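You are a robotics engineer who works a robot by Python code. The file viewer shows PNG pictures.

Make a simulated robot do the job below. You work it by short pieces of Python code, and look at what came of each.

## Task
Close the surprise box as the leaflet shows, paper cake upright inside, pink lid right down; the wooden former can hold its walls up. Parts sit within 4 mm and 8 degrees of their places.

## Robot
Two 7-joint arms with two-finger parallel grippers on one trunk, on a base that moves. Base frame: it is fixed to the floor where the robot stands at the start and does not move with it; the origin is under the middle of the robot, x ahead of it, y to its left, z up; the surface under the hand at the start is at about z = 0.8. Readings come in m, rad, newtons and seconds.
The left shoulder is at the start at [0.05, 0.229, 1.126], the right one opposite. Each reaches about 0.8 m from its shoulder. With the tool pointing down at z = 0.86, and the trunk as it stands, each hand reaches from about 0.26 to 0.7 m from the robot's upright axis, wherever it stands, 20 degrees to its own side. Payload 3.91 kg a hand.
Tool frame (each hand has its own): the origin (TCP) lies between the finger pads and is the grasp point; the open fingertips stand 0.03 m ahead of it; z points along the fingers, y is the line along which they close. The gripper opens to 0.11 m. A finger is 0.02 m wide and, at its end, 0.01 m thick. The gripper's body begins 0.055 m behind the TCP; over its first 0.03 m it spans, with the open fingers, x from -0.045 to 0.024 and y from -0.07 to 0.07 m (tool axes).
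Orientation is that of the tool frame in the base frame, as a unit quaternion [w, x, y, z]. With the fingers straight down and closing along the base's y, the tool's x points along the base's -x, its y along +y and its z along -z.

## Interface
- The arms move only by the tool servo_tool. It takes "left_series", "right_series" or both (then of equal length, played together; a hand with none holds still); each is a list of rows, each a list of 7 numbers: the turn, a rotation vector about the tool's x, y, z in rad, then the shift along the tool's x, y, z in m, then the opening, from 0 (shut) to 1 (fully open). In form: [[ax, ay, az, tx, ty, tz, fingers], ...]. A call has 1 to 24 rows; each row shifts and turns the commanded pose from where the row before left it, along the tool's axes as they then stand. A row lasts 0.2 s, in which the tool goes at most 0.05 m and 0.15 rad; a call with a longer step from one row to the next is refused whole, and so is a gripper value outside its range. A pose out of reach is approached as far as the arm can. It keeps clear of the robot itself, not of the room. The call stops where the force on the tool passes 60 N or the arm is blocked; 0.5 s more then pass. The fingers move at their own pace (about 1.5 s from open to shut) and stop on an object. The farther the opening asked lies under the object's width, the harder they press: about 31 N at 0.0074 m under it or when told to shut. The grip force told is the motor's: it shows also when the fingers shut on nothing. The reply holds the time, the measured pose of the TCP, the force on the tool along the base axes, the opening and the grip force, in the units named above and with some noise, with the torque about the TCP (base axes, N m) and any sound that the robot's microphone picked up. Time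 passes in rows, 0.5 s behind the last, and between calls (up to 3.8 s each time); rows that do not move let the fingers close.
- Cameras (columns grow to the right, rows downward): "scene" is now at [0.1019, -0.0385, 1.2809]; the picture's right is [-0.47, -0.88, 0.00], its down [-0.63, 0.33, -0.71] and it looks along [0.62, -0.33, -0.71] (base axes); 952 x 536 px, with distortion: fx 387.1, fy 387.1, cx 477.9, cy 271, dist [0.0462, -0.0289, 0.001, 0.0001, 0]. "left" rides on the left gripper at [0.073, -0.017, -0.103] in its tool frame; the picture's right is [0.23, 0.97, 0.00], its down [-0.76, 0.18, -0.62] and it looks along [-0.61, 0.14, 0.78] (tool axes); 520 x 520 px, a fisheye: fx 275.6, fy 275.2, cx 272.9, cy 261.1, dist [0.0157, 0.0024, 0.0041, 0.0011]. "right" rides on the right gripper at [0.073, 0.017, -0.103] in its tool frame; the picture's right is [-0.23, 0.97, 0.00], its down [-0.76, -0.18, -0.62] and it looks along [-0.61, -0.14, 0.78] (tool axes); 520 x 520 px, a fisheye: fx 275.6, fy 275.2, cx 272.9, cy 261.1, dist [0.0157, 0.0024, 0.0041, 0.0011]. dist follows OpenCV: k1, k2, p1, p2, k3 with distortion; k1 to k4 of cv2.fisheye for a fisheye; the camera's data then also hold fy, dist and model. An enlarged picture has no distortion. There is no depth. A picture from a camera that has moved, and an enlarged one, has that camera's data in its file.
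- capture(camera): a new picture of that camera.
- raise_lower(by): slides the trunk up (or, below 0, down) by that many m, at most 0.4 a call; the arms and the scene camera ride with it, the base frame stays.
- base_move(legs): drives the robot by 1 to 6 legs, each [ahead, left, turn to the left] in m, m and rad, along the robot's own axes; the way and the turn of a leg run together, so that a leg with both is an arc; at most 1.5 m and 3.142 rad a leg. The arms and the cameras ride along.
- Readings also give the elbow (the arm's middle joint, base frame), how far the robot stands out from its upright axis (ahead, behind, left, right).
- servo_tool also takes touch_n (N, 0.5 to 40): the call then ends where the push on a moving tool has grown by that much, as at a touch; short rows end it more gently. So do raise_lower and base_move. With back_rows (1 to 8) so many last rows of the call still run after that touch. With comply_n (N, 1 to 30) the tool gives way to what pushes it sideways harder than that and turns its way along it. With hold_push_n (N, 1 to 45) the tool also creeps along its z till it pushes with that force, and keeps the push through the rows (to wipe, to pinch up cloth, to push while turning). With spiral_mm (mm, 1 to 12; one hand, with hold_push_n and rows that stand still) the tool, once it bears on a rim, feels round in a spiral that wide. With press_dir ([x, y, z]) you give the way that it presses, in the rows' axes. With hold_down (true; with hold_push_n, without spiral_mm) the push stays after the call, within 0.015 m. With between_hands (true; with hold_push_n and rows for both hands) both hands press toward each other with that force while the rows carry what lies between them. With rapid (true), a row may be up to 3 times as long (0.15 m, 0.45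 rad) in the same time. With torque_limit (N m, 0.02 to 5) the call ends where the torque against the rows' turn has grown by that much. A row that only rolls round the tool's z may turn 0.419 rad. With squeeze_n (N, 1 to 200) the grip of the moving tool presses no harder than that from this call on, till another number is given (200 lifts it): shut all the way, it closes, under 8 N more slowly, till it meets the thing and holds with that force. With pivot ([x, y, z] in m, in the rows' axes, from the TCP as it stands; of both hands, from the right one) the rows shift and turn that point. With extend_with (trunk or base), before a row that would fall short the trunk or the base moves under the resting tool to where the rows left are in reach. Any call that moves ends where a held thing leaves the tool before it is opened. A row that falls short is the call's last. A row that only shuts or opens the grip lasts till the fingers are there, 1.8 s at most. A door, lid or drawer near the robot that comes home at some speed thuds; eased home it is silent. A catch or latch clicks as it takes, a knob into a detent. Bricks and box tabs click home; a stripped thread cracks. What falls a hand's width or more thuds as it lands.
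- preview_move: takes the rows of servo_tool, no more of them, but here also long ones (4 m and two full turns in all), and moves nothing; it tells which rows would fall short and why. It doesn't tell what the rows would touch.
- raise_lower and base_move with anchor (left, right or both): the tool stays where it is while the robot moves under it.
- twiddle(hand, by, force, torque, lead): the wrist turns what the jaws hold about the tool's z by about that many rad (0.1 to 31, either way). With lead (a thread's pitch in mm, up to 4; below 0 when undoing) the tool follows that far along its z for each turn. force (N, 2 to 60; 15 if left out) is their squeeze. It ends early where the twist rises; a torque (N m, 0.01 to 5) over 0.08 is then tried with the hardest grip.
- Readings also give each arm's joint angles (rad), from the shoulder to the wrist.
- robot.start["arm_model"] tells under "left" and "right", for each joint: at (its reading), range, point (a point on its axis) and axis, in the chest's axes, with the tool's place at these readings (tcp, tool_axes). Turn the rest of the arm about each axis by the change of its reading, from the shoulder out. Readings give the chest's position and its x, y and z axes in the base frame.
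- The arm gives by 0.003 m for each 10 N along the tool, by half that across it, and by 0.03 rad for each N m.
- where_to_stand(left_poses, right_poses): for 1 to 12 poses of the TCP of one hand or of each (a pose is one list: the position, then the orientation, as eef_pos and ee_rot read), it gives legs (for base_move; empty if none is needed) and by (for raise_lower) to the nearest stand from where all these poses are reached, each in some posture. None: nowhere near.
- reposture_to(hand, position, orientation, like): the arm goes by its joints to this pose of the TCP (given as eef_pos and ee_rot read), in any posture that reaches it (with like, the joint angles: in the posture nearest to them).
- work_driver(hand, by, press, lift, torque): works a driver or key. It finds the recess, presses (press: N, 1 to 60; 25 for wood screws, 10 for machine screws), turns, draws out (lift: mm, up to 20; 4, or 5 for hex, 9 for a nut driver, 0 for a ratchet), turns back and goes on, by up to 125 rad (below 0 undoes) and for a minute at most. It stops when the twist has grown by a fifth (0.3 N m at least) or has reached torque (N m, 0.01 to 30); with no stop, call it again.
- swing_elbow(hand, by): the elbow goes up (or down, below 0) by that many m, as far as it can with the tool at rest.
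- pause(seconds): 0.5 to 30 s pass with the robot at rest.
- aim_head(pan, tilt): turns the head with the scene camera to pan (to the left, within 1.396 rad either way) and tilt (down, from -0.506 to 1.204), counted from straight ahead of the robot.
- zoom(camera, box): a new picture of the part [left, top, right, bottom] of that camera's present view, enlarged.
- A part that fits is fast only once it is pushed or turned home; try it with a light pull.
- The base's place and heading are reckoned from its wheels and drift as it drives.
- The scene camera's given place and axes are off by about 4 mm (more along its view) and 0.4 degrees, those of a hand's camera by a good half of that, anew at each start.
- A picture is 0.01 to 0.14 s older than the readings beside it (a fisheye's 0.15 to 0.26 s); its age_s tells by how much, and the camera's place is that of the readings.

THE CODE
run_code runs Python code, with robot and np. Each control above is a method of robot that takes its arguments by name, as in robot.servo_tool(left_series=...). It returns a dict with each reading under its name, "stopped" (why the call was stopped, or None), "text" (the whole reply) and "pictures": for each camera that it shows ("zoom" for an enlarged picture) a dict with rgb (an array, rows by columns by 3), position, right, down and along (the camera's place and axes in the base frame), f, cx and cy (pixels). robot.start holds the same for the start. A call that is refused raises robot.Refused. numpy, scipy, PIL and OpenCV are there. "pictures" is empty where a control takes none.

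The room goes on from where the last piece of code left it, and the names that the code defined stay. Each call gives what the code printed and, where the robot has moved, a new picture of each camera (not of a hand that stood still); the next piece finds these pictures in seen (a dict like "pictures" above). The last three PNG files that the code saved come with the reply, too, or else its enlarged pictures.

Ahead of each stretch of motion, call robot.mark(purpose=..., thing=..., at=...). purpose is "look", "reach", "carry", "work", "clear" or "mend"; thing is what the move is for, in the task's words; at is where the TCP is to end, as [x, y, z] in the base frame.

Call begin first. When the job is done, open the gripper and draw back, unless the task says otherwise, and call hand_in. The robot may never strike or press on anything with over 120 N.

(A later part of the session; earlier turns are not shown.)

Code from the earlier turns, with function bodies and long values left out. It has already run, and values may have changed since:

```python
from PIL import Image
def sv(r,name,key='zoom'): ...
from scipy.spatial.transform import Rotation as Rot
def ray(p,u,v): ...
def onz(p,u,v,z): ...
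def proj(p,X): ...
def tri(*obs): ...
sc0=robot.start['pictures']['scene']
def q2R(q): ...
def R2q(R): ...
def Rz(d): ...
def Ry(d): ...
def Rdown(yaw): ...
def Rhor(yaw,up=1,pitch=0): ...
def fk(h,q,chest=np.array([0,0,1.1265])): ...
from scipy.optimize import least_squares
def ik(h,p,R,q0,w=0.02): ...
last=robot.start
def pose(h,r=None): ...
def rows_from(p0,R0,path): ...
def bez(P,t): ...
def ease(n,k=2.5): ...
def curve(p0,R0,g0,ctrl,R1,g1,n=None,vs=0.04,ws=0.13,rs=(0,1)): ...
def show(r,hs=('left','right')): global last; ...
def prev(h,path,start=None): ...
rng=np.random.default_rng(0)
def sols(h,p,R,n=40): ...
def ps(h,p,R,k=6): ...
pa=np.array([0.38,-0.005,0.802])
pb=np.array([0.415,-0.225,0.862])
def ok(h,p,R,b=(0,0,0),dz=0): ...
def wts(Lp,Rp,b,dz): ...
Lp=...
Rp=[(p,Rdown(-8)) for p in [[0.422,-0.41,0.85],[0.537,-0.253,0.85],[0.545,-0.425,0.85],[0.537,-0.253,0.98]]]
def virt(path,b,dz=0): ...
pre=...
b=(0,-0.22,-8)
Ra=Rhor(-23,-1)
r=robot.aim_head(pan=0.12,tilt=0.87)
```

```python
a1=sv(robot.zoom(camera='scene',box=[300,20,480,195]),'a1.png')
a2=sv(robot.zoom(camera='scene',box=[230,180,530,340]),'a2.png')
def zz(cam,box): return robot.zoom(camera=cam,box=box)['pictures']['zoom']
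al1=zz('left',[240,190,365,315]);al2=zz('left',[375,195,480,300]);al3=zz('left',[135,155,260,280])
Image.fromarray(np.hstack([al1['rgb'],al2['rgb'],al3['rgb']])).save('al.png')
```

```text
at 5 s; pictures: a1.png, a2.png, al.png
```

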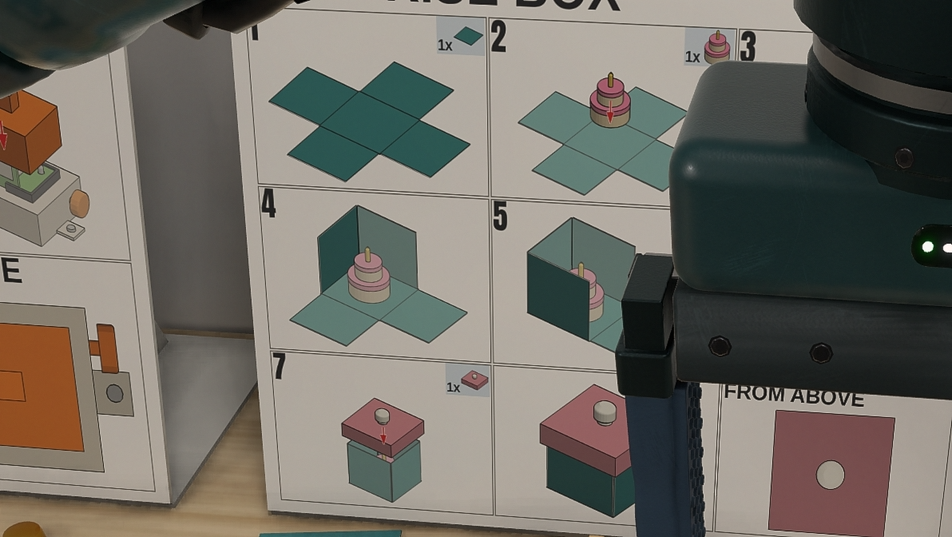

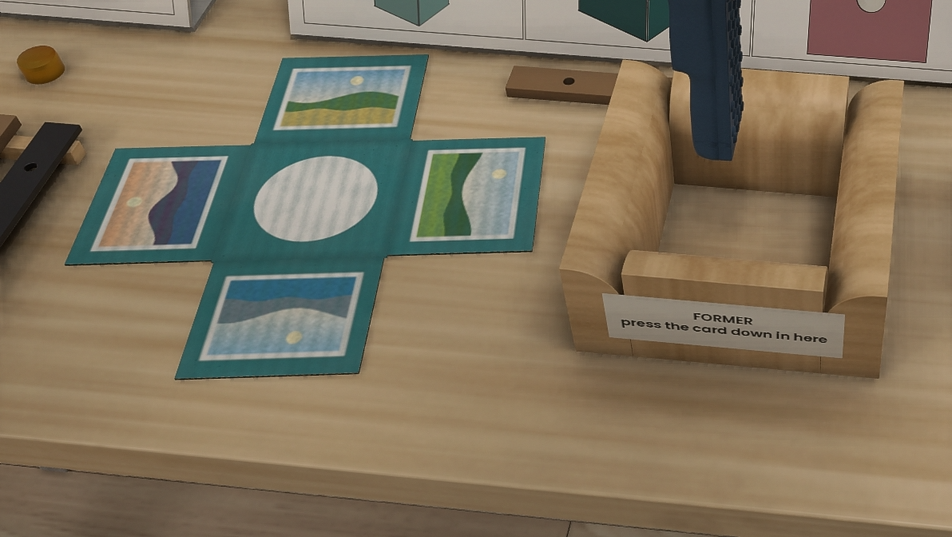

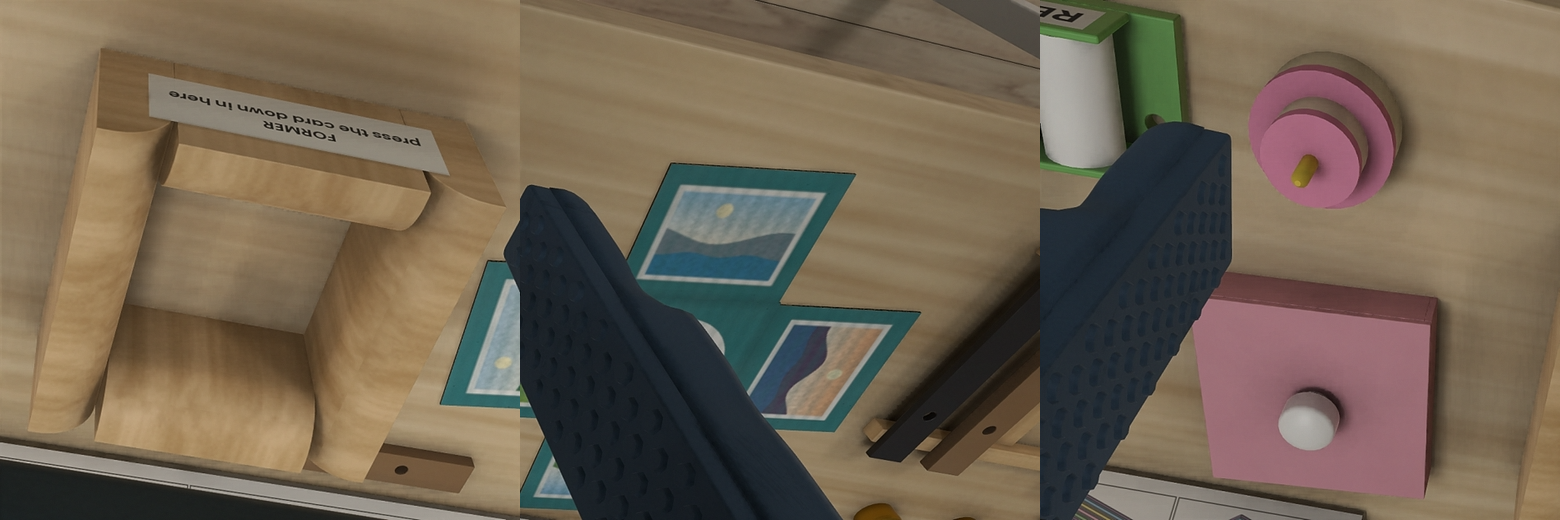

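```python
def fit2(M,P):
    M=np.array(M,float);P=np.array(P)[:,:2];a=M-M.mean(0);b=P-P.mean(0)
    c=((a[:,0]-1j*a[:,1])*(b[:,0]+1j*b[:,1])).sum()/(a**2).sum();th=np.angle(c)
    R=abs(c)*np.array([[np.cos(th),-np.sin(th)],[np.sin(th),np.cos(th)]]);t=P.mean(0)-R@M.mean(0)
    return t,round(np.degrees(th),2),round(abs(c),4),np.abs(M@R.T+t-P).max().round(4)
W=0.0433;E=0.1195
P=[onz(a2,*uv,0.805) for uv in [(175,379),(359,373),(531,251),(545,137),(429,55),(283,58),(116,149),(65,265)]]
CM=[(-E,W),(-E,-W),(-W,-E),(W,-E),(E,-W),(E,W),(W,E),(-W,E)]
print('card scene',fit2(CM,P))
P=[onz(al2,u-520,v,0.8005) for u,v in [(856,173),(670,163),(920,311),(835,431)]]+[onz(al1,*uv,0.8005) for uv in [(487,260),(440,405)]]
print('card left',fit2([CM[0],CM[1],CM[7],CM[6],CM[2],CM[3]],P))
F=0.073
print('former scene',fit2([(-F,F),(-F,-F),(F,-F),(F,F)],[onz(a2,*uv,0.863) for uv in [(560,268),(888,297),(904,81),(622,60)]]),onz(a2,575,351,.805),onz(a2,878,378,.805),onz(a2,673,184,.805),onz(a2,838,196,.805))
print('former left',fit2([(-F,F),(-F,-F),(F,-F),(F,F)],[onz(al1,*uv,0.858) for uv in [(505,206),(97,128),(28,432),(363,483)]]),onz(al1,472,123,.8),onz(al1,101,47,.8),onz(al1,304,333,.8),onz(al1,124,305,.8))
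print('edge',onz(a2,0,436,.805),onz(a2,951,511,.805),onz(al2,0,2,.8),onz(al2,519,124,.8))
print('lid',fit2([(-.049,.049),(.049,.049),(.049,-.049)],[onz(al3,u-1040,v,.8235) for u,v in [(1431,323),(1424,498),(1214,477)]]),onz(al3,1439-1040,297,.8))
```

```text
card scene (array([ 0.5815, -0.0228]), np.float64(1.18), np.float64(0.9901), np.float64(0.0008))
card left (array([ 0.5805, -0.0141]), np.float64(1.36), np.float64(1.0016), np.float64(0.0007))
former scene (array([ 0.5383, -0.2518]), np.float64(-7.68), np.float64(0.9997), np.float64(0.0005)) [ 0.4747 -0.1695  0.805 ] [ 0.4554 -0.3134  0.805 ] [ 0.5878 -0.2124  0.805 ] [ 0.5767 -0.3007  0.805 ]
former left (array([ 0.539 , -0.2451]), np.float64(-7.41), np.float64(1.0171), np.float64(0.0005)) [ 0.4739 -0.1602  0.8   ] [ 0.4539 -0.3088  0.8   ] [ 0.5876 -0.2065  0.8   ] [ 0.5782 -0.2902  0.8   ]
edge [0.4316 0.087  0.805 ] [ 0.3829 -0.34    0.805 ] [ 0.396  -0.1527  0.8   ] [0.4295 0.0946 0.8   ]
lid (array([ 0.5446, -0.4191]), np.float64(-3.01), np.float64(1.0158), np.float64(0.0004)) [ 0.4985 -0.3664  0.8   ]
at 5 s; pictures: none, as the robot has not moved
```

```python
pl,Rl=pose('left')
for yaw in (1,15,30,-10):
  for hd in (-23,-28):
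    Ra=Rhor(hd,-1)
    pa=np.array([0.378,-0.003,0.801]);pb=np.array([0.415,-0.22,0.862])
    pre=pa-0.04*Ra[:,2]
    s0=np.array([0.465,-0.014,0.83])
    ap=curve(pl,Rl,1,[[0.46,-0.15,1.05],[0.548,-0.016,0.98],[0.548,-0.016,0.84]],Rdown(yaw),0.3,n=5)
    mid=curve(s0,Rdown(yaw-9),0.3,[s0+[0,0,.08],pre+[0,0,.12],pre],Ra,.3,n=12)
    path=ap+[(s0,Rdown(yaw-9),.3)]+mid+[(pa,Ra,0),(pa+[0,0,.1],Ra,0),(pb+[0,0,.04],Ra,0),(pb,Ra,0),(pb-0.045*Ra[:,2],Ra,.3)]
    print(yaw,hd,prev('left',path))
```

```text
1 -23 every row is in reach
1 -28 left hand would fall short: row 15, 16, 17, 18, 19, 20, 21, 22, 23 (row 15: joint 3, 7 at its end (1 is at the shoulder); short by 0.019 m and 0.157 rad; another posture of the arm reaches the last pose; with extend_with the robot looks for a place from which the rows are in reach)
15 -23 left hand would fall short: row 15, 16, 17, 18 (row 15: joint 3 at its end (1 is at the shoulder); short by 0.02 m and 0.157 rad; another posture of the arm reaches the last pose; with extend_with the robot looks for a place from which the rows are in reach)
15 -28 every row is in reach
30 -23 left hand would fall short: row 15, 16, 17, 18, 19, 20, 21, 22, 23 (row 15: joint 3, 5 at its end (1 is at the shoulder); short by 0.022 m and 0.175 rad; another posture of the arm reaches the last pose; with extend_with the robot looks for a place from which the rows are in reach)
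30 -28 every row is in reach
-10 -23 left hand would fall short: row 15, 16, 17, 18, 19, 20, 21 (row 15: joint 3, 7 at its end (1 is at the shoulder); short by 0.022 m and 0.209 rad; another posture of the arm reaches the last pose; with extend_with the robot looks for a place from which the rows are in reach)
-10 -28 left hand would fall short: row 15, 16, 17, 18, 19, 20, 21, 22, 23 (row 15: joint 3, 7 at its end (1 is at the shoulder); short by 0.022 m and 0.209 rad; another posture of the arm reaches the last pose; with extend_with the robot looks for a place from which the rows are in reach)
at 5 s; pictures: scene
```

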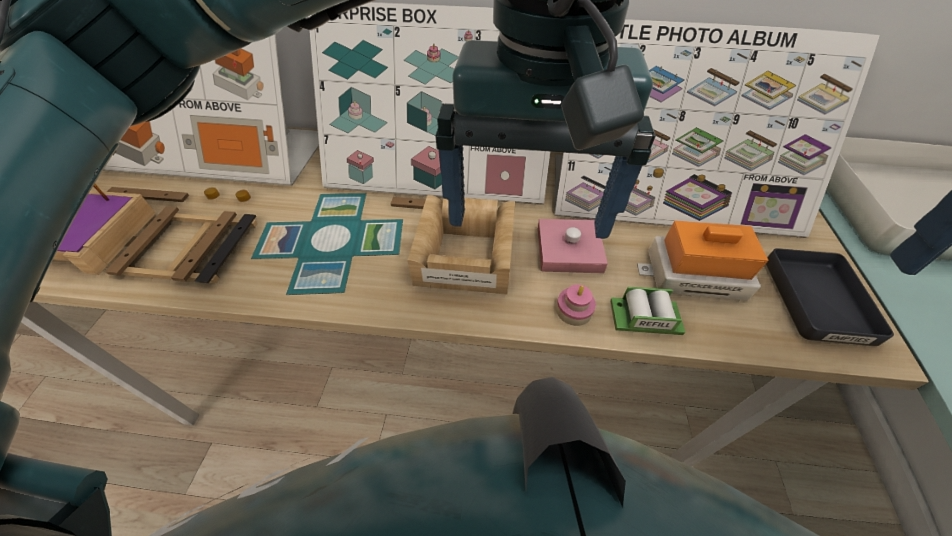

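```python
cmd={'left':pose('left'),'right':pose('right')};grip={'left':1.,'right':1.}
def go(L=None,R=None,**kw):
    a={}
    if L: a['left_series']=rows_from(*cmd['left'],L)
    if R: a['right_series']=rows_from(*cmd['right'],R)
    r=robot.servo_tool(**a,**kw)
    hs=[h for h,p in (('left',L),('right',R)) if p]
    show(r,hs)
    for h,p in (('left',L),('right',R)):
        if p:
            grip[h]=p[-1][2];cmd[h]=pose(h,r)
            print(h,'miss',cmd[h][0]-p[-1][0],Rot.from_matrix(cmd[h][1]@p[-1][1].T).as_rotvec())
    return r
def cv(h,ctrl,R1=None,g=None,**k):
    p,R=cmd[h];return curve(p,R,grip[h],[np.array(c,float) for c in ctrl],R if R1 is None else R1,grip[h] if g is None else g,**k)
robot.mark(purpose='reach',thing='surprise box card',at=[0.552,-0.016,0.831])
r=go(L=cv('left',[[0.46,-0.15,1.05],[0.552,-0.016,0.98],[0.552,-0.016,0.842]],Rdown(1.3),0.3))
```

```text
stopped None t 7.9 chest [-0.0011, -0.2553, 1.1262]
left [ 0.5519 -0.0135  0.8456] z [-0.002 -0.002 -1.   ] y [-0.018   0.9998 -0.002 ] F [0.6, 0.4, -0.2] T [0.0, 0.01, 0.0] w 0.0321 0.0 q [1.414, 0.904, -1.627, 1.463, -1.648, 1.382, -2.41]
left joints allow a turn about the tool's z of : [0.524, -5.411]
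left miss [-0.0001  0.0025  0.0036] [-0.002   0.002  -0.0047]
at 8 s; pictures: scene, left
```

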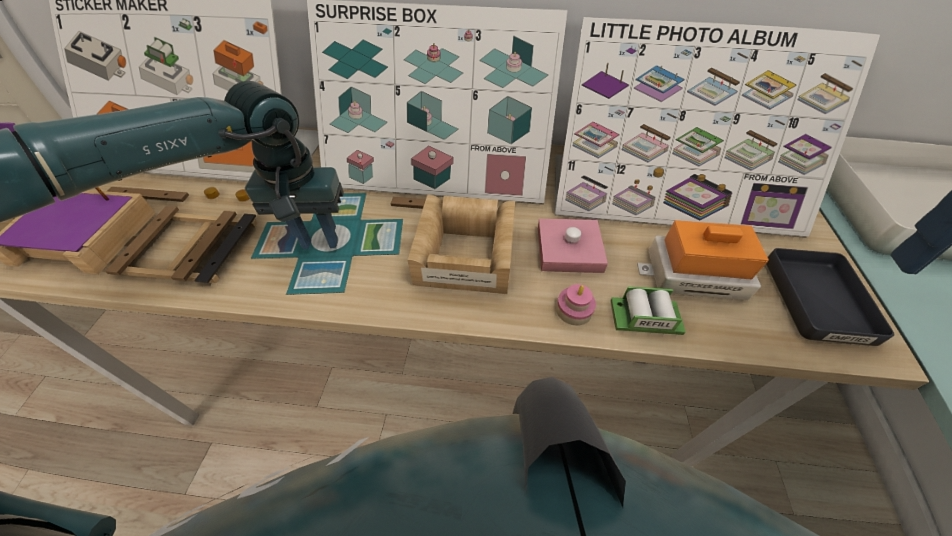

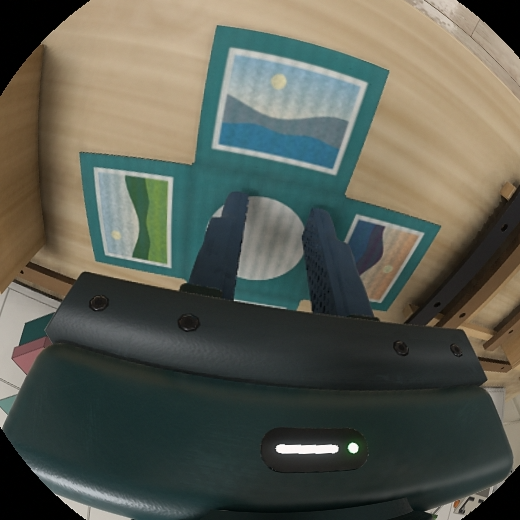

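```python
s=seen['left'];print(s['position'])
P=[onz(s,u,v,0.8005) for u,v in [(389,71),(217,25),(80,152),(95,262),(378,310),(441,226)]]
print(fit2([CM[0],CM[1],CM[2],CM[3],CM[6],CM[7]],P),P[:2])
print('former corner',onz(s,44,45,.8),'edge',onz(s,395,0,.8),onz(s,480,62,.8))
robot.mark(purpose='reach',thing='surprise box card',at=[0.552,-0.015,0.831])
r=go(L=cv('left',[[0.552,-0.015,0.824]],Rdown(1.3),n=7),touch_n=2.5)
print(r['text'])
```

```text
[ 0.4796 -0.0334  0.9471]
(array([ 0.5798, -0.0211]), np.float64(0.68), np.float64(1.0044), np.float64(0.0051)) [array([0.4581, 0.0222, 0.8005]), array([ 0.4596, -0.0658,  0.8005])]
former corner [ 0.4719 -0.1697  0.8   ] edge [0.4199 0.0132 0.8   ] [0.4263 0.0728 0.8   ]
stopped stopped in row 6 (left hand): the force on the tool changed by as much as was asked; the commanded pose now lies on the row's line, as far along as the tool got t 9.7 chest [-0.0012, -0.2554, 1.1261]
left [ 0.5524 -0.0149  0.8305] z [-0.     0.002 -1.   ] y [-0.022   0.9998  0.002 ] F [0.1, 0.0, 0.7] T [-0.05, 0.01, 0.0] w 0.0321 0.1 q [1.389, 0.892, -1.632, 1.449, -1.663, 1.358, -2.403]
left joints allow a turn about the tool's z of : [0.524, -5.411]
stopped in row 6 (left hand) : the force on the tool changed by as much as was asked; the commanded pose now lies on the row's line, as far along as the tool got
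left miss [0.0004 0.0001 0.0065] [ 0.002   0.     -0.0007]
time: 9.7
left_eef_pos: [0.5524, -0.0149, 0.8305]
left_ee_rot: [0.0, -0.011, 1.0, 0.001]
left_contact_force: [0.1, 0.0, 0.7]
left_ft_torque: [-0.05, 0.01, 0.0]
left_width: 0.0321
left_finger_force: 0.1
left_joint angles: [1.389, 0.892, -1.632, 1.449, -1.663, 1.358, -2.403]
left_elbow: [0.316, 0.1616, 1.0889]
right_eef_pos: [0.2842, -0.6418, 1.0794]
right_ee_rot: [0.0, 0.072, 0.997, 0.0]
right_contact_force: [-0.8, 0.2, -0.4]
right_ft_torque: [0.01, 0.01, -0.01]
right_width: 0.1098
right_finger_force: 0.0
right_joint angles: [-0.133, 2.014, 0.407, 2.089, -1.065, 1.564, -2.505]
right_elbow: [0.0128, -0.7693, 1.2597]
left joints allow a turn about the tool's z of: [0.524, -5.411]
trunk travel left (down, up): [-0.346, 0.157]
robot x, y, heading: [-0.0005, -0.2566, -0.145]
stands out: [0.561, 0.295, 0.52, 0.579]
chest position: [-0.0012, -0.2554, 1.1261]
chest axes: [[0.9897, -0.1428, 0.0001], [0.1428, 0.9897, 0.0001], [-0.0001, -0.0001, 1.0]]
head pan, tilt: [0.12, 0.869]
stopped in row 6 (left hand): the force on the tool changed by as much as was asked; the commanded pose now lies on the row's line, as far along as the tool got
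at 10 s; pictures: scene, left
```

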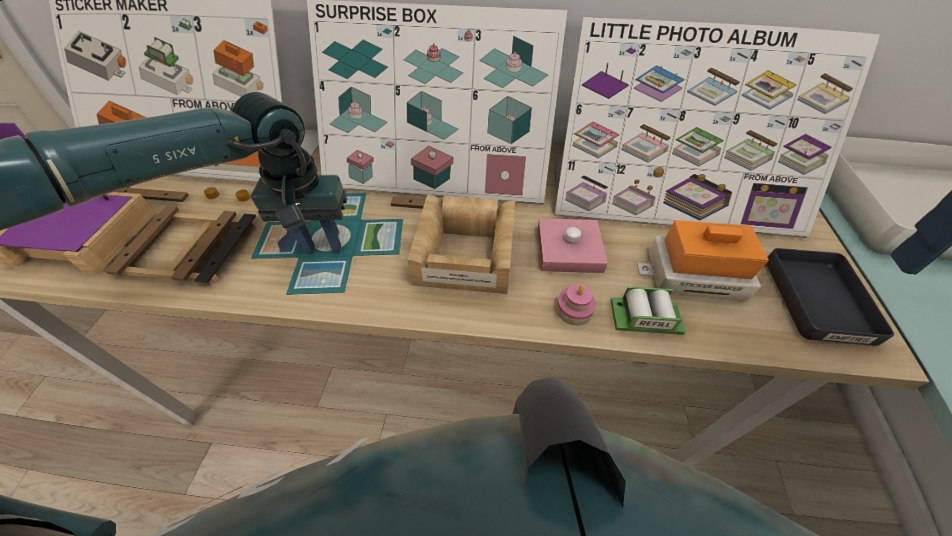

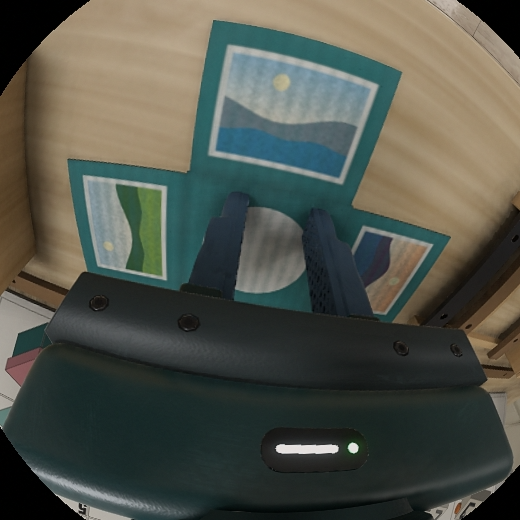

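```python
robot.mark(purpose='work',thing='surprise box card',at=[0.4717,-0.010,0.830])
r=go(L=cv('left',[[0.4717,-0.010,0.8305]],Rdown(-7.4),n=11),hold_push_n=4)
b1=sv(robot.zoom(camera='scene',box=[200,190,480,350]),'b1.png')
```

```text
stopped None t 12.2 chest [-0.0012, -0.2555, 1.1262]
left [ 0.473  -0.0122  0.8319] z [ 0.  0. -1.] y [0.1238 0.9923 0.    ] F [1.0, -0.6, 2.1] T [0.0, 0.01, 0.0] w 0.0321 0.1 q [1.365, 1.091, -1.648, 1.824, -1.731, 1.344, -2.368]
left joints allow a turn about the tool's z of : [0.524, -5.411]
left miss [ 0.0013 -0.0022  0.0014] [ 0.     -0.      0.0051]
at 12 s; pictures: scene, left, b1.png
```

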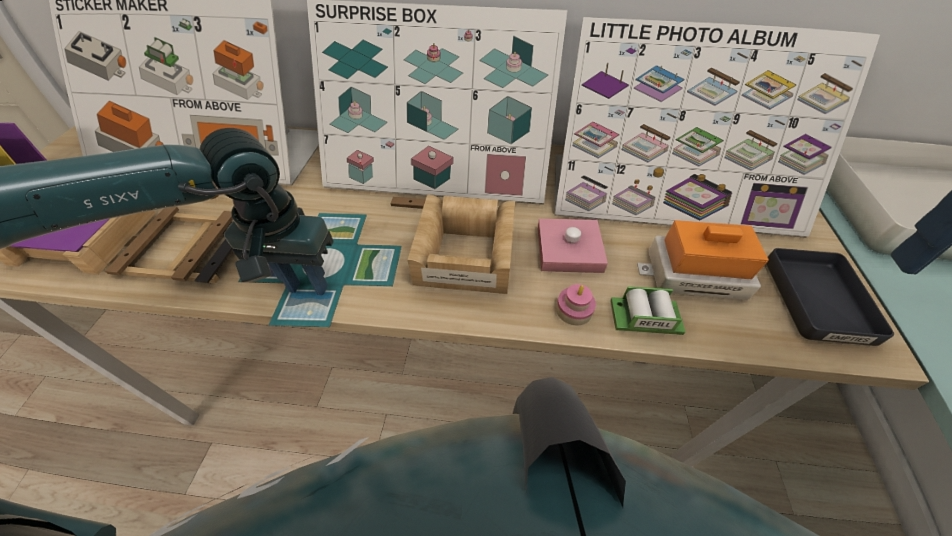

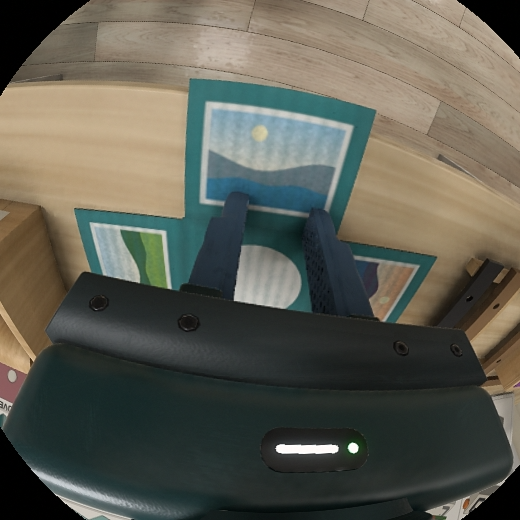

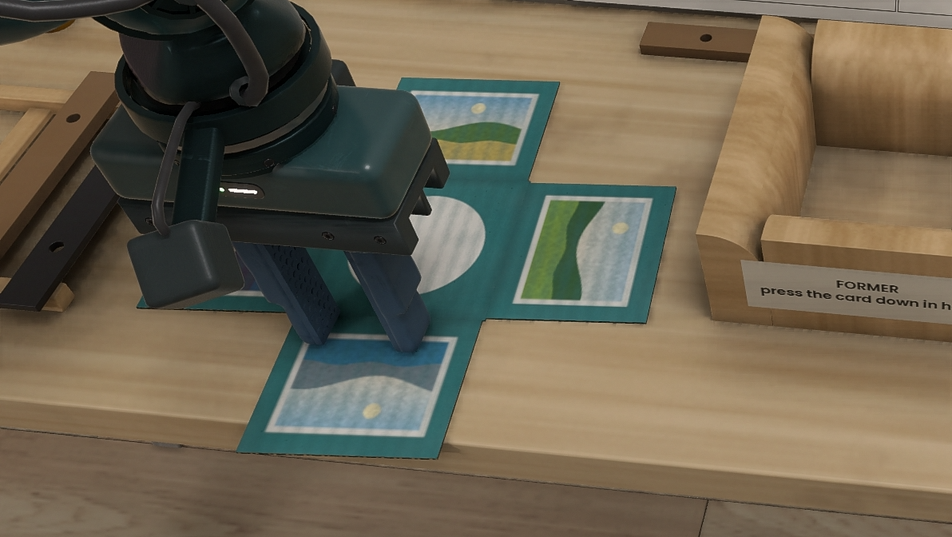

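```python
s=seen['left'];print(s['position'])
P=[onz(s,u,v,0.8012) for u,v in [(376,110),(190,78),(75,208),(437,257)]]
print(fit2([CM[0],CM[1],CM[2],CM[7]],P),P[:2])
print('edge',onz(s,188,92,.801),onz(s,369,137,.801),onz(s,60,84,.801),onz(s,470,182,.801))
P=[onz(b1,*uv,0.805) for uv in [(236,452),(438,458),(647,322),(677,187),(560,82),(403,78),(137,308)]]
print(fit2([CM[i] for i in (0,1,2,3,4,5,7)],P))
print(onz(b1,0,400,.805),onz(b1,250,424,.805),onz(b1,445,443,.805),onz(b1,951,492,.805))
```

```text
[ 0.3956 -0.0187  0.9345]
(array([ 0.5231, -0.0194]), np.float64(-3.34), np.float64(1.0149), np.float64(0.0004)) [array([0.4046, 0.0315, 0.8012]), array([ 0.3994, -0.0565,  0.8012])]
edge [ 0.4062 -0.0574  0.801 ] [0.4189 0.0312 0.801 ] [ 0.3953 -0.1313  0.801 ] [0.4293 0.1031 0.801 ]
(array([ 0.5241, -0.0241]), np.float64(-3.27), np.float64(0.9892), np.float64(0.0003))
[0.4377 0.1368 0.805 ] [0.4227 0.0241 0.805 ] [ 0.4112 -0.0617  0.805 ] [ 0.3825 -0.2756  0.805 ]
at 12 s; pictures: none, as the robot has not moved
```

```python
robot.mark(purpose='work',thing='surprise box card',at=[0.4445,-0.0085,0.830])
p0=cmd['left'][0]
path=[(p0+[0,0,-0.0008],cmd['left'][1],0.3)]
path+=curve(path[0][0],path[0][1],.3,[np.array([0.4445,-0.0085,p0[2]-0.001])],Rdown(-11),.3,n=6)
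r=go(L=path,hold_push_n=6)
b1=sv(robot.zoom(camera='scene',box=[200,200,480,360]),'b1.png')
```

```text
stopped None t 14.1 chest [-0.0012, -0.2555, 1.1262]
left [ 0.4435 -0.0087  0.8316] z [ 0.002  -0.0002 -1.    ] y [0.189  0.982  0.0002] F [1.7, -0.1, 6.9] T [0.0, -0.05, 0.0] w 0.0321 0.0 q [1.351, 1.161, -1.653, 1.939, -1.761, 1.337, -2.382]
left joints allow a turn about the tool's z of : [0.524, -5.411]
left miss [-0.001  -0.0002  0.0007] [-0.0002 -0.002   0.0018]
at 14 s; pictures: scene, left, b1.png
```

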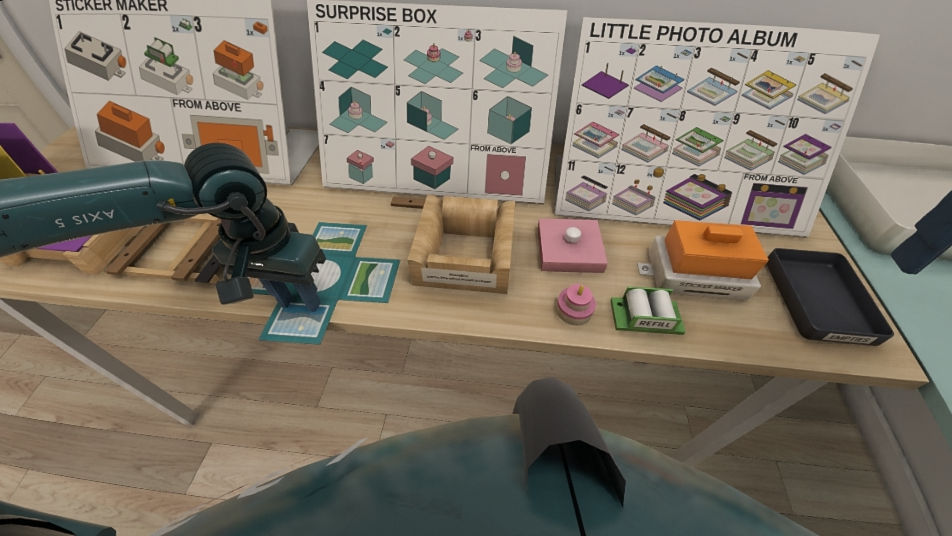

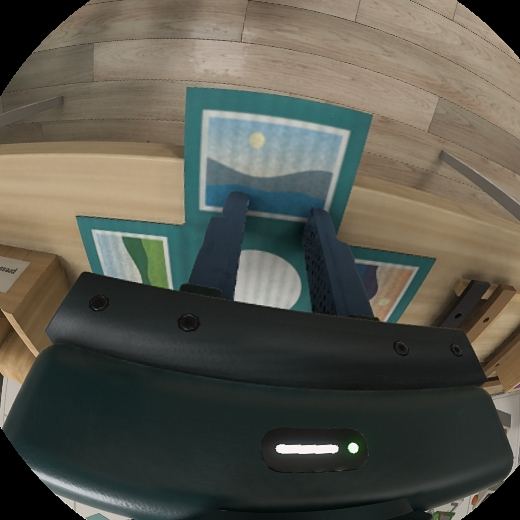

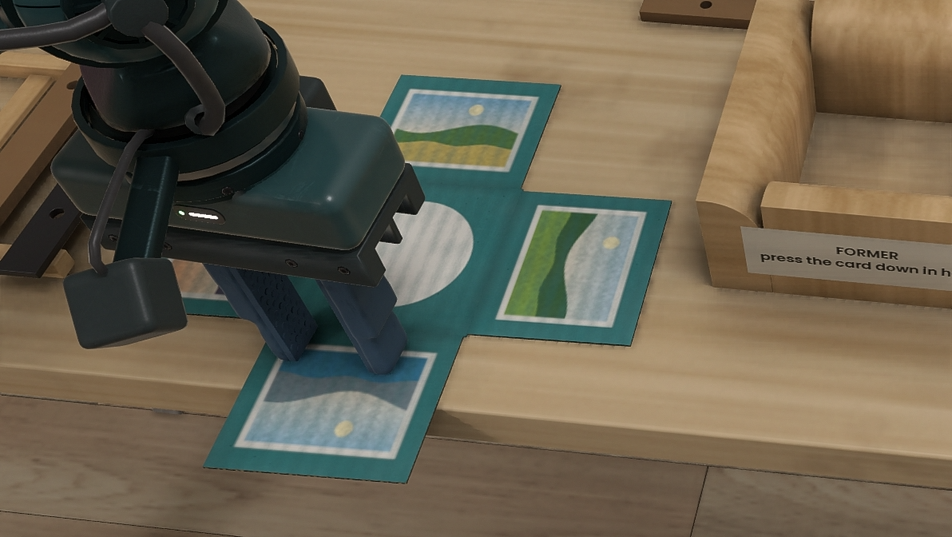

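```python
s=seen['left']
P=[onz(s,u,v,0.8012) for u,v in [(372,114),(187,87),(76,216),(436,259)]]
print(fit2([CM[0],CM[1],CM[2],CM[7]],P),P[:2])
print('edge',onz(s,184,158,.801),onz(s,351,190,.801))
P=[onz(b1,*uv,0.805) for uv in [(203,467),(407,483),(630,345),(672,200),(560,84),(401,74)]]
print(fit2(CM[:6],P))
nT=Rz(-7.5)[:,0];tT=Rz(-7.5)[:,1];UP=np.array([0,0,1.])
def boxpts(lo,hi,n=4): return np.stack(np.meshgrid(*[np.linspace(a,b,n) for a,b in zip(lo,hi)]),-1).reshape(-1,3)
def gpts(g,h='left'):
    w=g*.055;cy=-0.017 if h=='left' else 0.017
    return np.vstack([boxpts([-.01,w,-.055],[.01,w+.015,.03]),boxpts([-.01,-w-.015,-.055],[.01,-w,.03]),boxpts([-.045,-.075,-.125],[.03,.075,-.055],6),boxpts([.05,cy-.03,-.15],[.115,cy+.03,-.085]),boxpts([-.05,-.05,-.24],[.05,.05,-.125])])
def dbox(X,lo,hi):
    return np.linalg.norm(np.maximum(0,np.maximum(np.array(lo)-X,X-np.array(hi))),axis=1).min()
TT=np.stack([nT,tT,UP],1)
def clear(p,R,g,obs,h='left'):
    X=(gpts(g,h)@R.T+p)@TT
    return min(dbox(X,*o) for o in obs)
obs=[([0.415,-1,0.77],[0.9,1,0.802]),([0.377,-0.002,0.799],[0.42,0.09,0.803]),([0.44,0.18,0.8],[0.65,0.35,0.83]),([0.44,0.35,0.8],[0.65,0.9,0.92])]
Ra=Rhor(-23,-1)
tip=(0.378+0.023)*nT+0.045*tT+0.801*UP
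pa=tip-0.03*Ra[:,2];pre=pa-0.04*Ra[:,2]
FC=np.array([0.538,-0.250,0]);CC=np.array([0.4985,-0.0205,0])
pb=pa+FC-CC+UP*0.061
print(pa,pre,pb,'clear at former',clear(pb,Ra,.3,obs[:1]))
p0,R0=cmd['left'];good=[]
for c1 in (0.06,0.1):
  for back,hh in ((0,0.12),(0.03,0.1),(0.05,0.06),(0.08,0.08)):
    for side in (0,0.06,-0.06):
        mid=curve(p0,R0,0.3,[p0+UP*c1,pre+UP*hh-back*nT+side*tT,pre],Ra,.3,n=19)
        cl=min(clear(*m,obs) for m in mid[2:]);cl0=[round(clear(*m,obs),3) for m in mid[:3]]
        t=prev('left',mid+[(pa,Ra,0),(pa+[0,0,.1],Ra,0),(pb+[0,0,.04],Ra,0),(pb,Ra,0),(pb-0.045*Ra[:,2],Ra,.3)])
        print(c1,back,hh,side,round(cl,3),cl0,t[:150])
```

```text
(array([ 0.4972, -0.0187]), np.float64(-5.98), np.float64(1.0153), np.float64(0.0003)) [array([0.3809, 0.0374, 0.8012]), array([ 0.3721, -0.0498,  0.8012])]
edge [ 0.408  -0.0539  0.801 ] [0.4227 0.0335 0.801 ]
(array([ 0.4985, -0.0231]), np.float64(-5.98), np.float64(0.9919), np.float64(0.0007))
[0.3758 0.004  0.801 ] [0.339  0.0196 0.801 ] [ 0.4153 -0.2255  0.862 ] clear at former 0.014765028460443919
0.06 0 0.12 0 0.012 [np.float64(0.002), np.float64(0.008), np.float64(0.016)] every row is in reach
0.06 0 0.12 0.06 0.012 [np.float64(0.002), np.float64(0.009), np.float64(0.017)] left hand would fall short: row 16, 17, 18, 19, 20, 21, 22, 23, 24 (row 16: joint 7 at its end (1 is at the shoulder); short by 0.014 m and 0.122 rad;
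0.06 0 0.12 -0.06 0.013 [np.float64(0.002), np.float64(0.008), np.float64(0.017)] left hand would fall short: row 16, 17, 18, 19, 20, 21, 22, 23, 24 (row 16: joint 7 at its end (1 is at the shoulder); short by 0.014 m and 0.14 rad; 
0.06 0.03 0.1 0 0.015 [np.float64(0.002), np.float64(0.008), np.float64(0.015)] every row is in reach
0.06 0.03 0.1 0.06 0.016 [np.float64(0.002), np.float64(0.008), np.float64(0.016)] left hand would fall short: row 15, 16, 17, 18, 19, 20, 21, 22, 23, 24 (row 15: joint 7 at its end (1 is at the shoulder); short by 0.006 m and 0.052 
0.06 0.03 0.1 -0.06 0.016 [np.float64(0.002), np.float64(0.008), np.float64(0.016)] left hand would fall short: row 15, 16, 17, 18, 19, 20, 21, 22, 23, 24 (row 15: joint 7 at its end (1 is at the shoulder); short by 0.004 m and 0.052 
0.06 0.05 0.06 0 0.013 [np.float64(0.002), np.float64(0.007), np.float64(0.013)] every row is in reach
0.06 0.05 0.06 0.06 0.014 [np.float64(0.002), np.float64(0.008), np.float64(0.014)] left hand would fall short: row 15, 16, 17, 18, 19, 20, 21, 22, 23, 24 (row 15: joint 7 at its end (1 is at the shoulder); short by 0.01 m and 0.105 r
0.06 0.05 0.06 -0.06 0.014 [np.float64(0.002), np.float64(0.007), np.float64(0.014)] left hand would fall short: row 15, 16, 17, 18, 19, 20, 21, 22, 23, 24 (row 15: joint 7 at its end (1 is at the shoulder); short by 0.009 m and 0.087 
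0.06 0.08 0.08 0 0.014 [np.float64(0.002), np.float64(0.008), np.float64(0.014)] every row is in reach
0.06 0.08 0.08 0.06 0.015 [np.float64(0.002), np.float64(0.009), np.float64(0.015)] left hand would fall short: row 14, 15, 16, 17, 18, 19, 20, 21, 22, 23, 24 (row 14: joint 2, 7 at its end (1 is at the shoulder); short by 0.012 m and
0.06 0.08 0.08 -0.06 0.015 [np.float64(0.002), np.float64(0.009), np.float64(0.015)] every row is in reach
0.1 0 0.12 0 0.013 [np.float64(0.003), np.float64(0.01), np.float64(0.02)] every row is in reach
0.1 0 0.12 0.06 0.012 [np.float64(0.003), np.float64(0.01), np.float64(0.021)] left hand would fall short: row 16, 17, 18, 19, 20, 21, 22, 23, 24 (row 16: joint 7 at its end (1 is at the shoulder); short by 0.013 m and 0.122 rad;
0.1 0 0.12 -0.06 0.012 [np.float64(0.003), np.float64(0.01), np.float64(0.02)] every row is in reach
0.1 0.03 0.1 0 0.016 [np.float64(0.003), np.float64(0.009), np.float64(0.019)] every row is in reach
0.1 0.03 0.1 0.06 0.016 [np.float64(0.003), np.float64(0.01), np.float64(0.02)] left hand would fall short: row 15, 16, 17, 18, 19, 20, 21, 22, 23, 24 (row 15: joint 7 at its end (1 is at the shoulder); short by 0.004 m and 0.035 
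0.1 0.03 0.1 -0.06 0.016 [np.float64(0.003), np.float64(0.01), np.float64(0.02)] every row is in reach
0.1 0.05 0.06 0 0.018 [np.float64(0.002), np.float64(0.009), np.float64(0.018)] every row is in reach
0.1 0.05 0.06 0.06 0.019 [np.float64(0.002), np.float64(0.009), np.float64(0.019)] left hand would fall short: row 14, 15, 16, 17, 18, 19, 20, 21, 22, 23, 24 (row 14: joint 2, 3, 7 at its end (1 is at the shoulder); short by 0.008 m 
0.1 0.05 0.06 -0.06 0.019 [np.float64(0.002), np.float64(0.009), np.float64(0.019)] left hand would fall short: row 15, 16, 17, 18, 19, 20, 21, 22, 23, 24 (row 15: joint 7 at its end (1 is at the shoulder); short by 0.007 m and 0.07 r
0.1 0.08 0.08 0 0.019 [np.float64(0.003), np.float64(0.01), np.float64(0.02)] every row is in reach
0.1 0.08 0.08 0.06 0.019 [np.float64(0.003), np.float64(0.011), np.float64(0.021)] left hand would fall short: row 15, 16, 17, 18, 19, 20, 21, 22, 23, 24 (row 15: joint 7 at its end (1 is at the shoulder); short by 0.011 m and 0.087 
0.1 0.08 0.08 -0.06 0.019 [np.float64(0.003), np.float64(0.01), np.float64(0.021)] every row is in reach
at 14 s; pictures: scene
```

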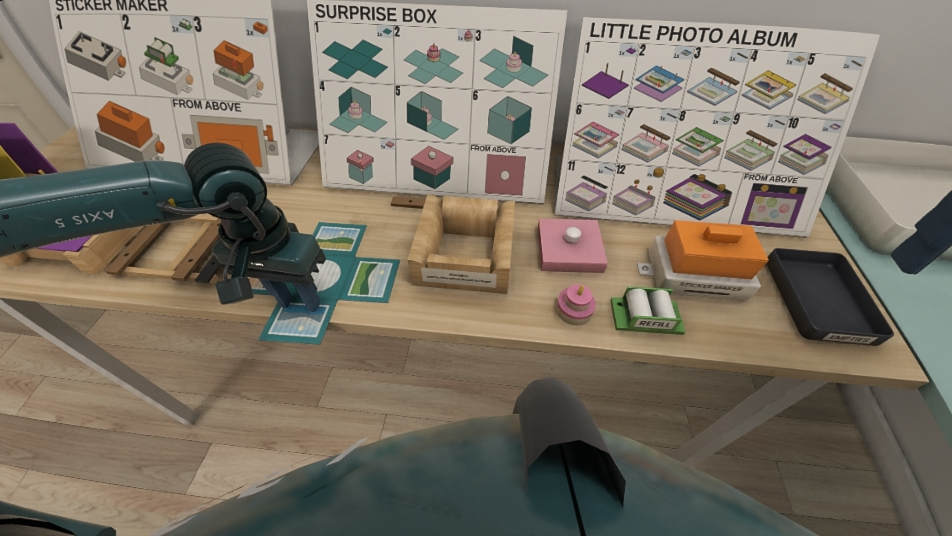

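```python
def chest(r=None):
    r=r or last; return np.array(r['chest position']),np.array(r['chest axes']).T
def toC(p,R):
    c,A=chest();return A.T@(np.array(p)-c)+[0,0,1.1265],A.T@R
def fromC(p,R):
    c,A=chest();return A@(p-[0,0,1.1265])+c,A@R
q0=np.array(last['left_joint angles'])
print(fromC(*fk('left',q0)[:2])[0],cmd['left'][0])
def jpath(h,q0,q1,mid):
    out=[];q=q0
    for (p,R,g),s in zip(mid,ease(len(mid))):
        qi=q0+(q1-q0)*s;pc,_=toC(p,R)
        x=least_squares(lambda x:np.r_[(fk(h,np.r_[x,qi[4:]])[0]-pc)*30,0.1*(x-qi[:4])],qi[:4]).x
        q=np.r_[x,qi[4:]];out.append((p,fromC(*fk(h,q)[:2])[1],g,q))
    return out
cands={}
for seed in ([0.9,1.2,-2.2,2.07,-1.5,-1.4,-2.3],[0.33,1.29,-1.71,2.07,-1.6,-1.27,-2.31],[-0.2,1.2,-1.0,2.07,-1.7,-1.05,-2.3]):
    q1,e=ik('left',*toC(pre,Ra),np.array(seed));print(q1,e)
    mid=curve(p0,R0,0.3,[p0+UP*0.1,pre+UP*0.07-0.05*nT,pre],Ra,.3,n=19)
    jp=jpath('left',q0,q1,mid)
    path=[(p,Rot.from_matrix(R).as_matrix(),g) for p,R,g,q in jp];path[-1]=mid[-1]
    rr=np.array(rows_from(p0,R0,path))
    print('maxq4',max(j[3][3] for j in jp),'maxrot',np.linalg.norm(rr[:,:3],axis=1).max(),'clear',min(clear(*m,obs) for m in path[2:]),'dev',max(Rot.from_matrix(a[1]@b[1].T).magnitude() for a,b in zip(path,mid)))
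    cands[seed[0]]=path
    for k in range(3):
        dR=Rot.from_rotvec(rng.normal(0,.008,3)).as_matrix();dp=rng.normal(0,.002,3)
        pp=[(p+dp,dR@R,g) for p,R,g in path+[(pa,Ra,0),(pa+[0,0,.1],Ra,0),(pb+[0,0,.04],Ra,0),(pb,Ra,0),(pb-0.045*Ra[:,2],Ra,.3)]]
        print(prev('left',pp)[:200])
```

```text
[ 0.4438 -0.0069  0.8313] [ 0.4435 -0.0087  0.8316]
[ 0.8322  1.3305 -2.2912  2.0135 -1.582  -1.4119 -2.1684] 6.745602655775416e-05
maxq4 2.3499575163764574 maxrot 0.1658599444707032 clear 0.015793952470454342 dev 0.2360600898352048
every row is in reach
every row is in reach
every row is in reach
[ 0.3276  1.3816 -1.7193  2.0134 -1.656  -1.2912 -2.1624] 6.610363553996618e-05
maxq4 2.3513582635266292 maxrot 0.16183743354090696 clear 0.015851458633113324 dev 0.202590151684008
every row is in reach
every row is in reach
every row is in reach
[-0.2813  1.3574 -1.0405  2.0135 -1.7373 -1.1664 -2.1456] 7.759284055421736e-05
maxq4 2.3545021006582223 maxrot 0.1813231458109019 clear 0.015871418995566988 dev 0.20641566819200421
every row is in reach
every row is in reach
every row is in reach
at 14 s; pictures: scene
```

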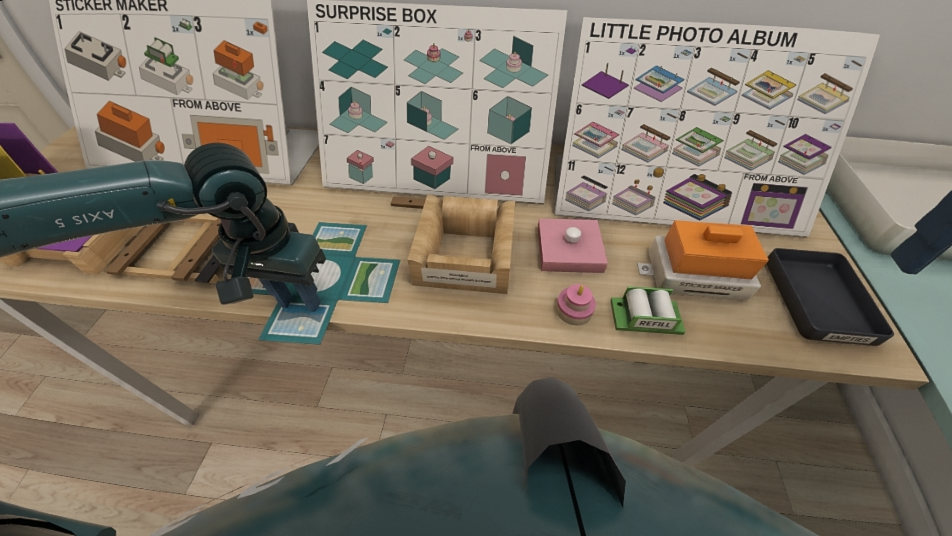

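```python
pre=pa-0.045*Ra[:,2]
q1,e=ik('left',*toC(pre,Ra),np.array([0.55,1.3,-1.95,2.05,-1.6,-1.33,-2.2]))
p1=p0+UP*0.005
mid=curve(p1,R0,0.3,[p1+UP*0.1,pre+UP*0.08-0.05*nT,pre],Ra,.3,n=23)
jp=jpath('left',q0,q1,mid)
path=[(p1,R0,.3)]+[(p,Rot.from_matrix(R).as_matrix(),g) for p,R,g,q in jp];path[-1]=mid[-1]
rr=np.array(rows_from(p0,R0,path));t=prev('left',path)
print(np.linalg.norm(rr[:,:3],axis=1).max(),[round(float(clear(*m,obs)),3) for m in path],t)
if t.startswith('every'):
    robot.mark(purpose='reach',thing='surprise box card',at=[float(v) for v in pa])
    r=go(L=path)
    b1=sv(robot.zoom(camera='scene',box=[140,200,480,420]),'b1.png')
```

```text
0.13533331726657816 [0.005, 0.006, 0.011, 0.018, 0.026, 0.032, 0.037, 0.041, 0.043, 0.043, 0.043, 0.041, 0.038, 0.037, 0.035, 0.033, 0.032, 0.032, 0.032, 0.03, 0.027, 0.024, 0.023, 0.022] every row is in reach
stopped None t 19.5 chest [-0.0015, -0.2563, 1.1244]
left [0.3332 0.023  0.7982] z [ 0.9188 -0.3947 -0.0035] y [-0.0023  0.0035 -1.    ] F [0.8, -0.6, -0.2] T [-0.04, -0.03, -0.01] w 0.0321 0.0 q [0.67, 1.361, -2.121, 2.007, -1.621, -1.379, -2.161]
left joints allow a turn about the tool's z of : [0.698, -5.061]
left miss [-0.0012  0.0014 -0.0028] [ 0.0035  0.0023 -0.0043]
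at 20 s; pictures: scene, left, b1.png
```

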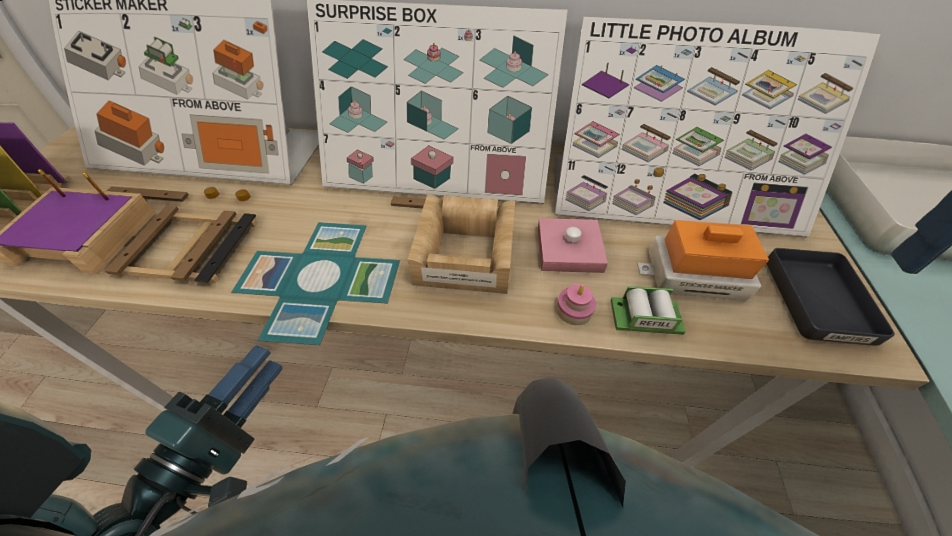

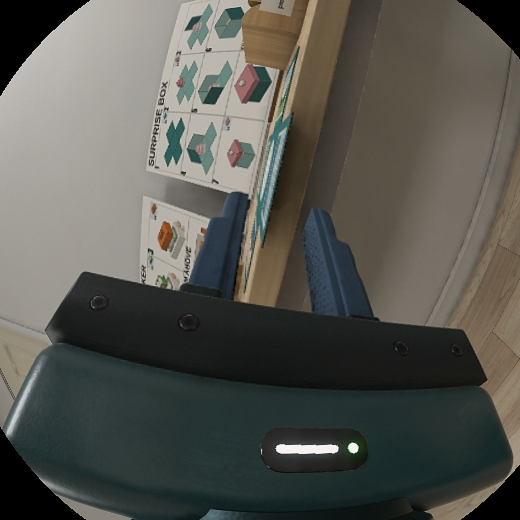

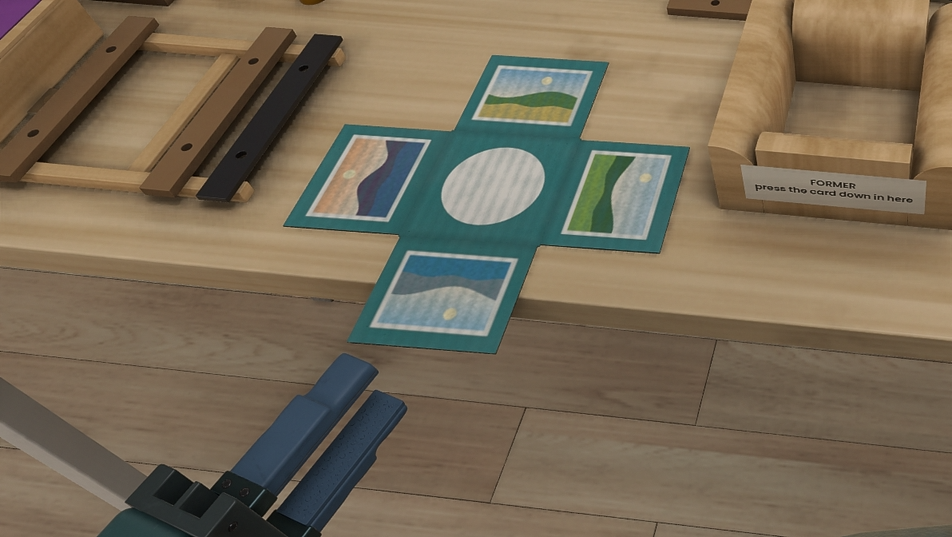

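```python
P=[onz(b1,*uv,0.805) for uv in [(347,342),(496,353),(659,253),(690,147),(608,62),(492,55),(344,124),(283,226)]]
print(fit2(CM,P))
pa=np.array([0.3765,0.003,0.8015])
path=cv('left',[pa],Ra,0.2,n=5)+[(pa,Ra,0.0)]
r=go(L=path,squeeze_n=20)
b1=sv(robot.zoom(camera='scene',box=[140,200,480,420]),'b1.png')
b2=sv(robot.zoom(camera='left',box=[180,90,380,290]),'b2.png')
```

```text
(array([ 0.4974, -0.023 ]), np.float64(-6.07), np.float64(0.9903), np.float64(0.0008))
stopped None t 22.0 chest [-0.0015, -0.2563, 1.1244]
left [0.3765 0.0037 0.8019] z [ 0.92   -0.3918  0.0008] y [-0.0008 -0.0039 -1.    ] F [0.6, 0.2, -0.3] T [0.01, -0.03, 0.02] w 0.0007 21.3 q [0.726, 1.318, -2.044, 1.993, -1.534, -1.274, -2.173]
left joints allow a turn about the tool's z of : [0.698, -5.061]
left miss [0.     0.0007 0.0004] [-0.0039  0.0008 -0.0012]
at 22 s; pictures: scene, left, b1.png, b2.png
```

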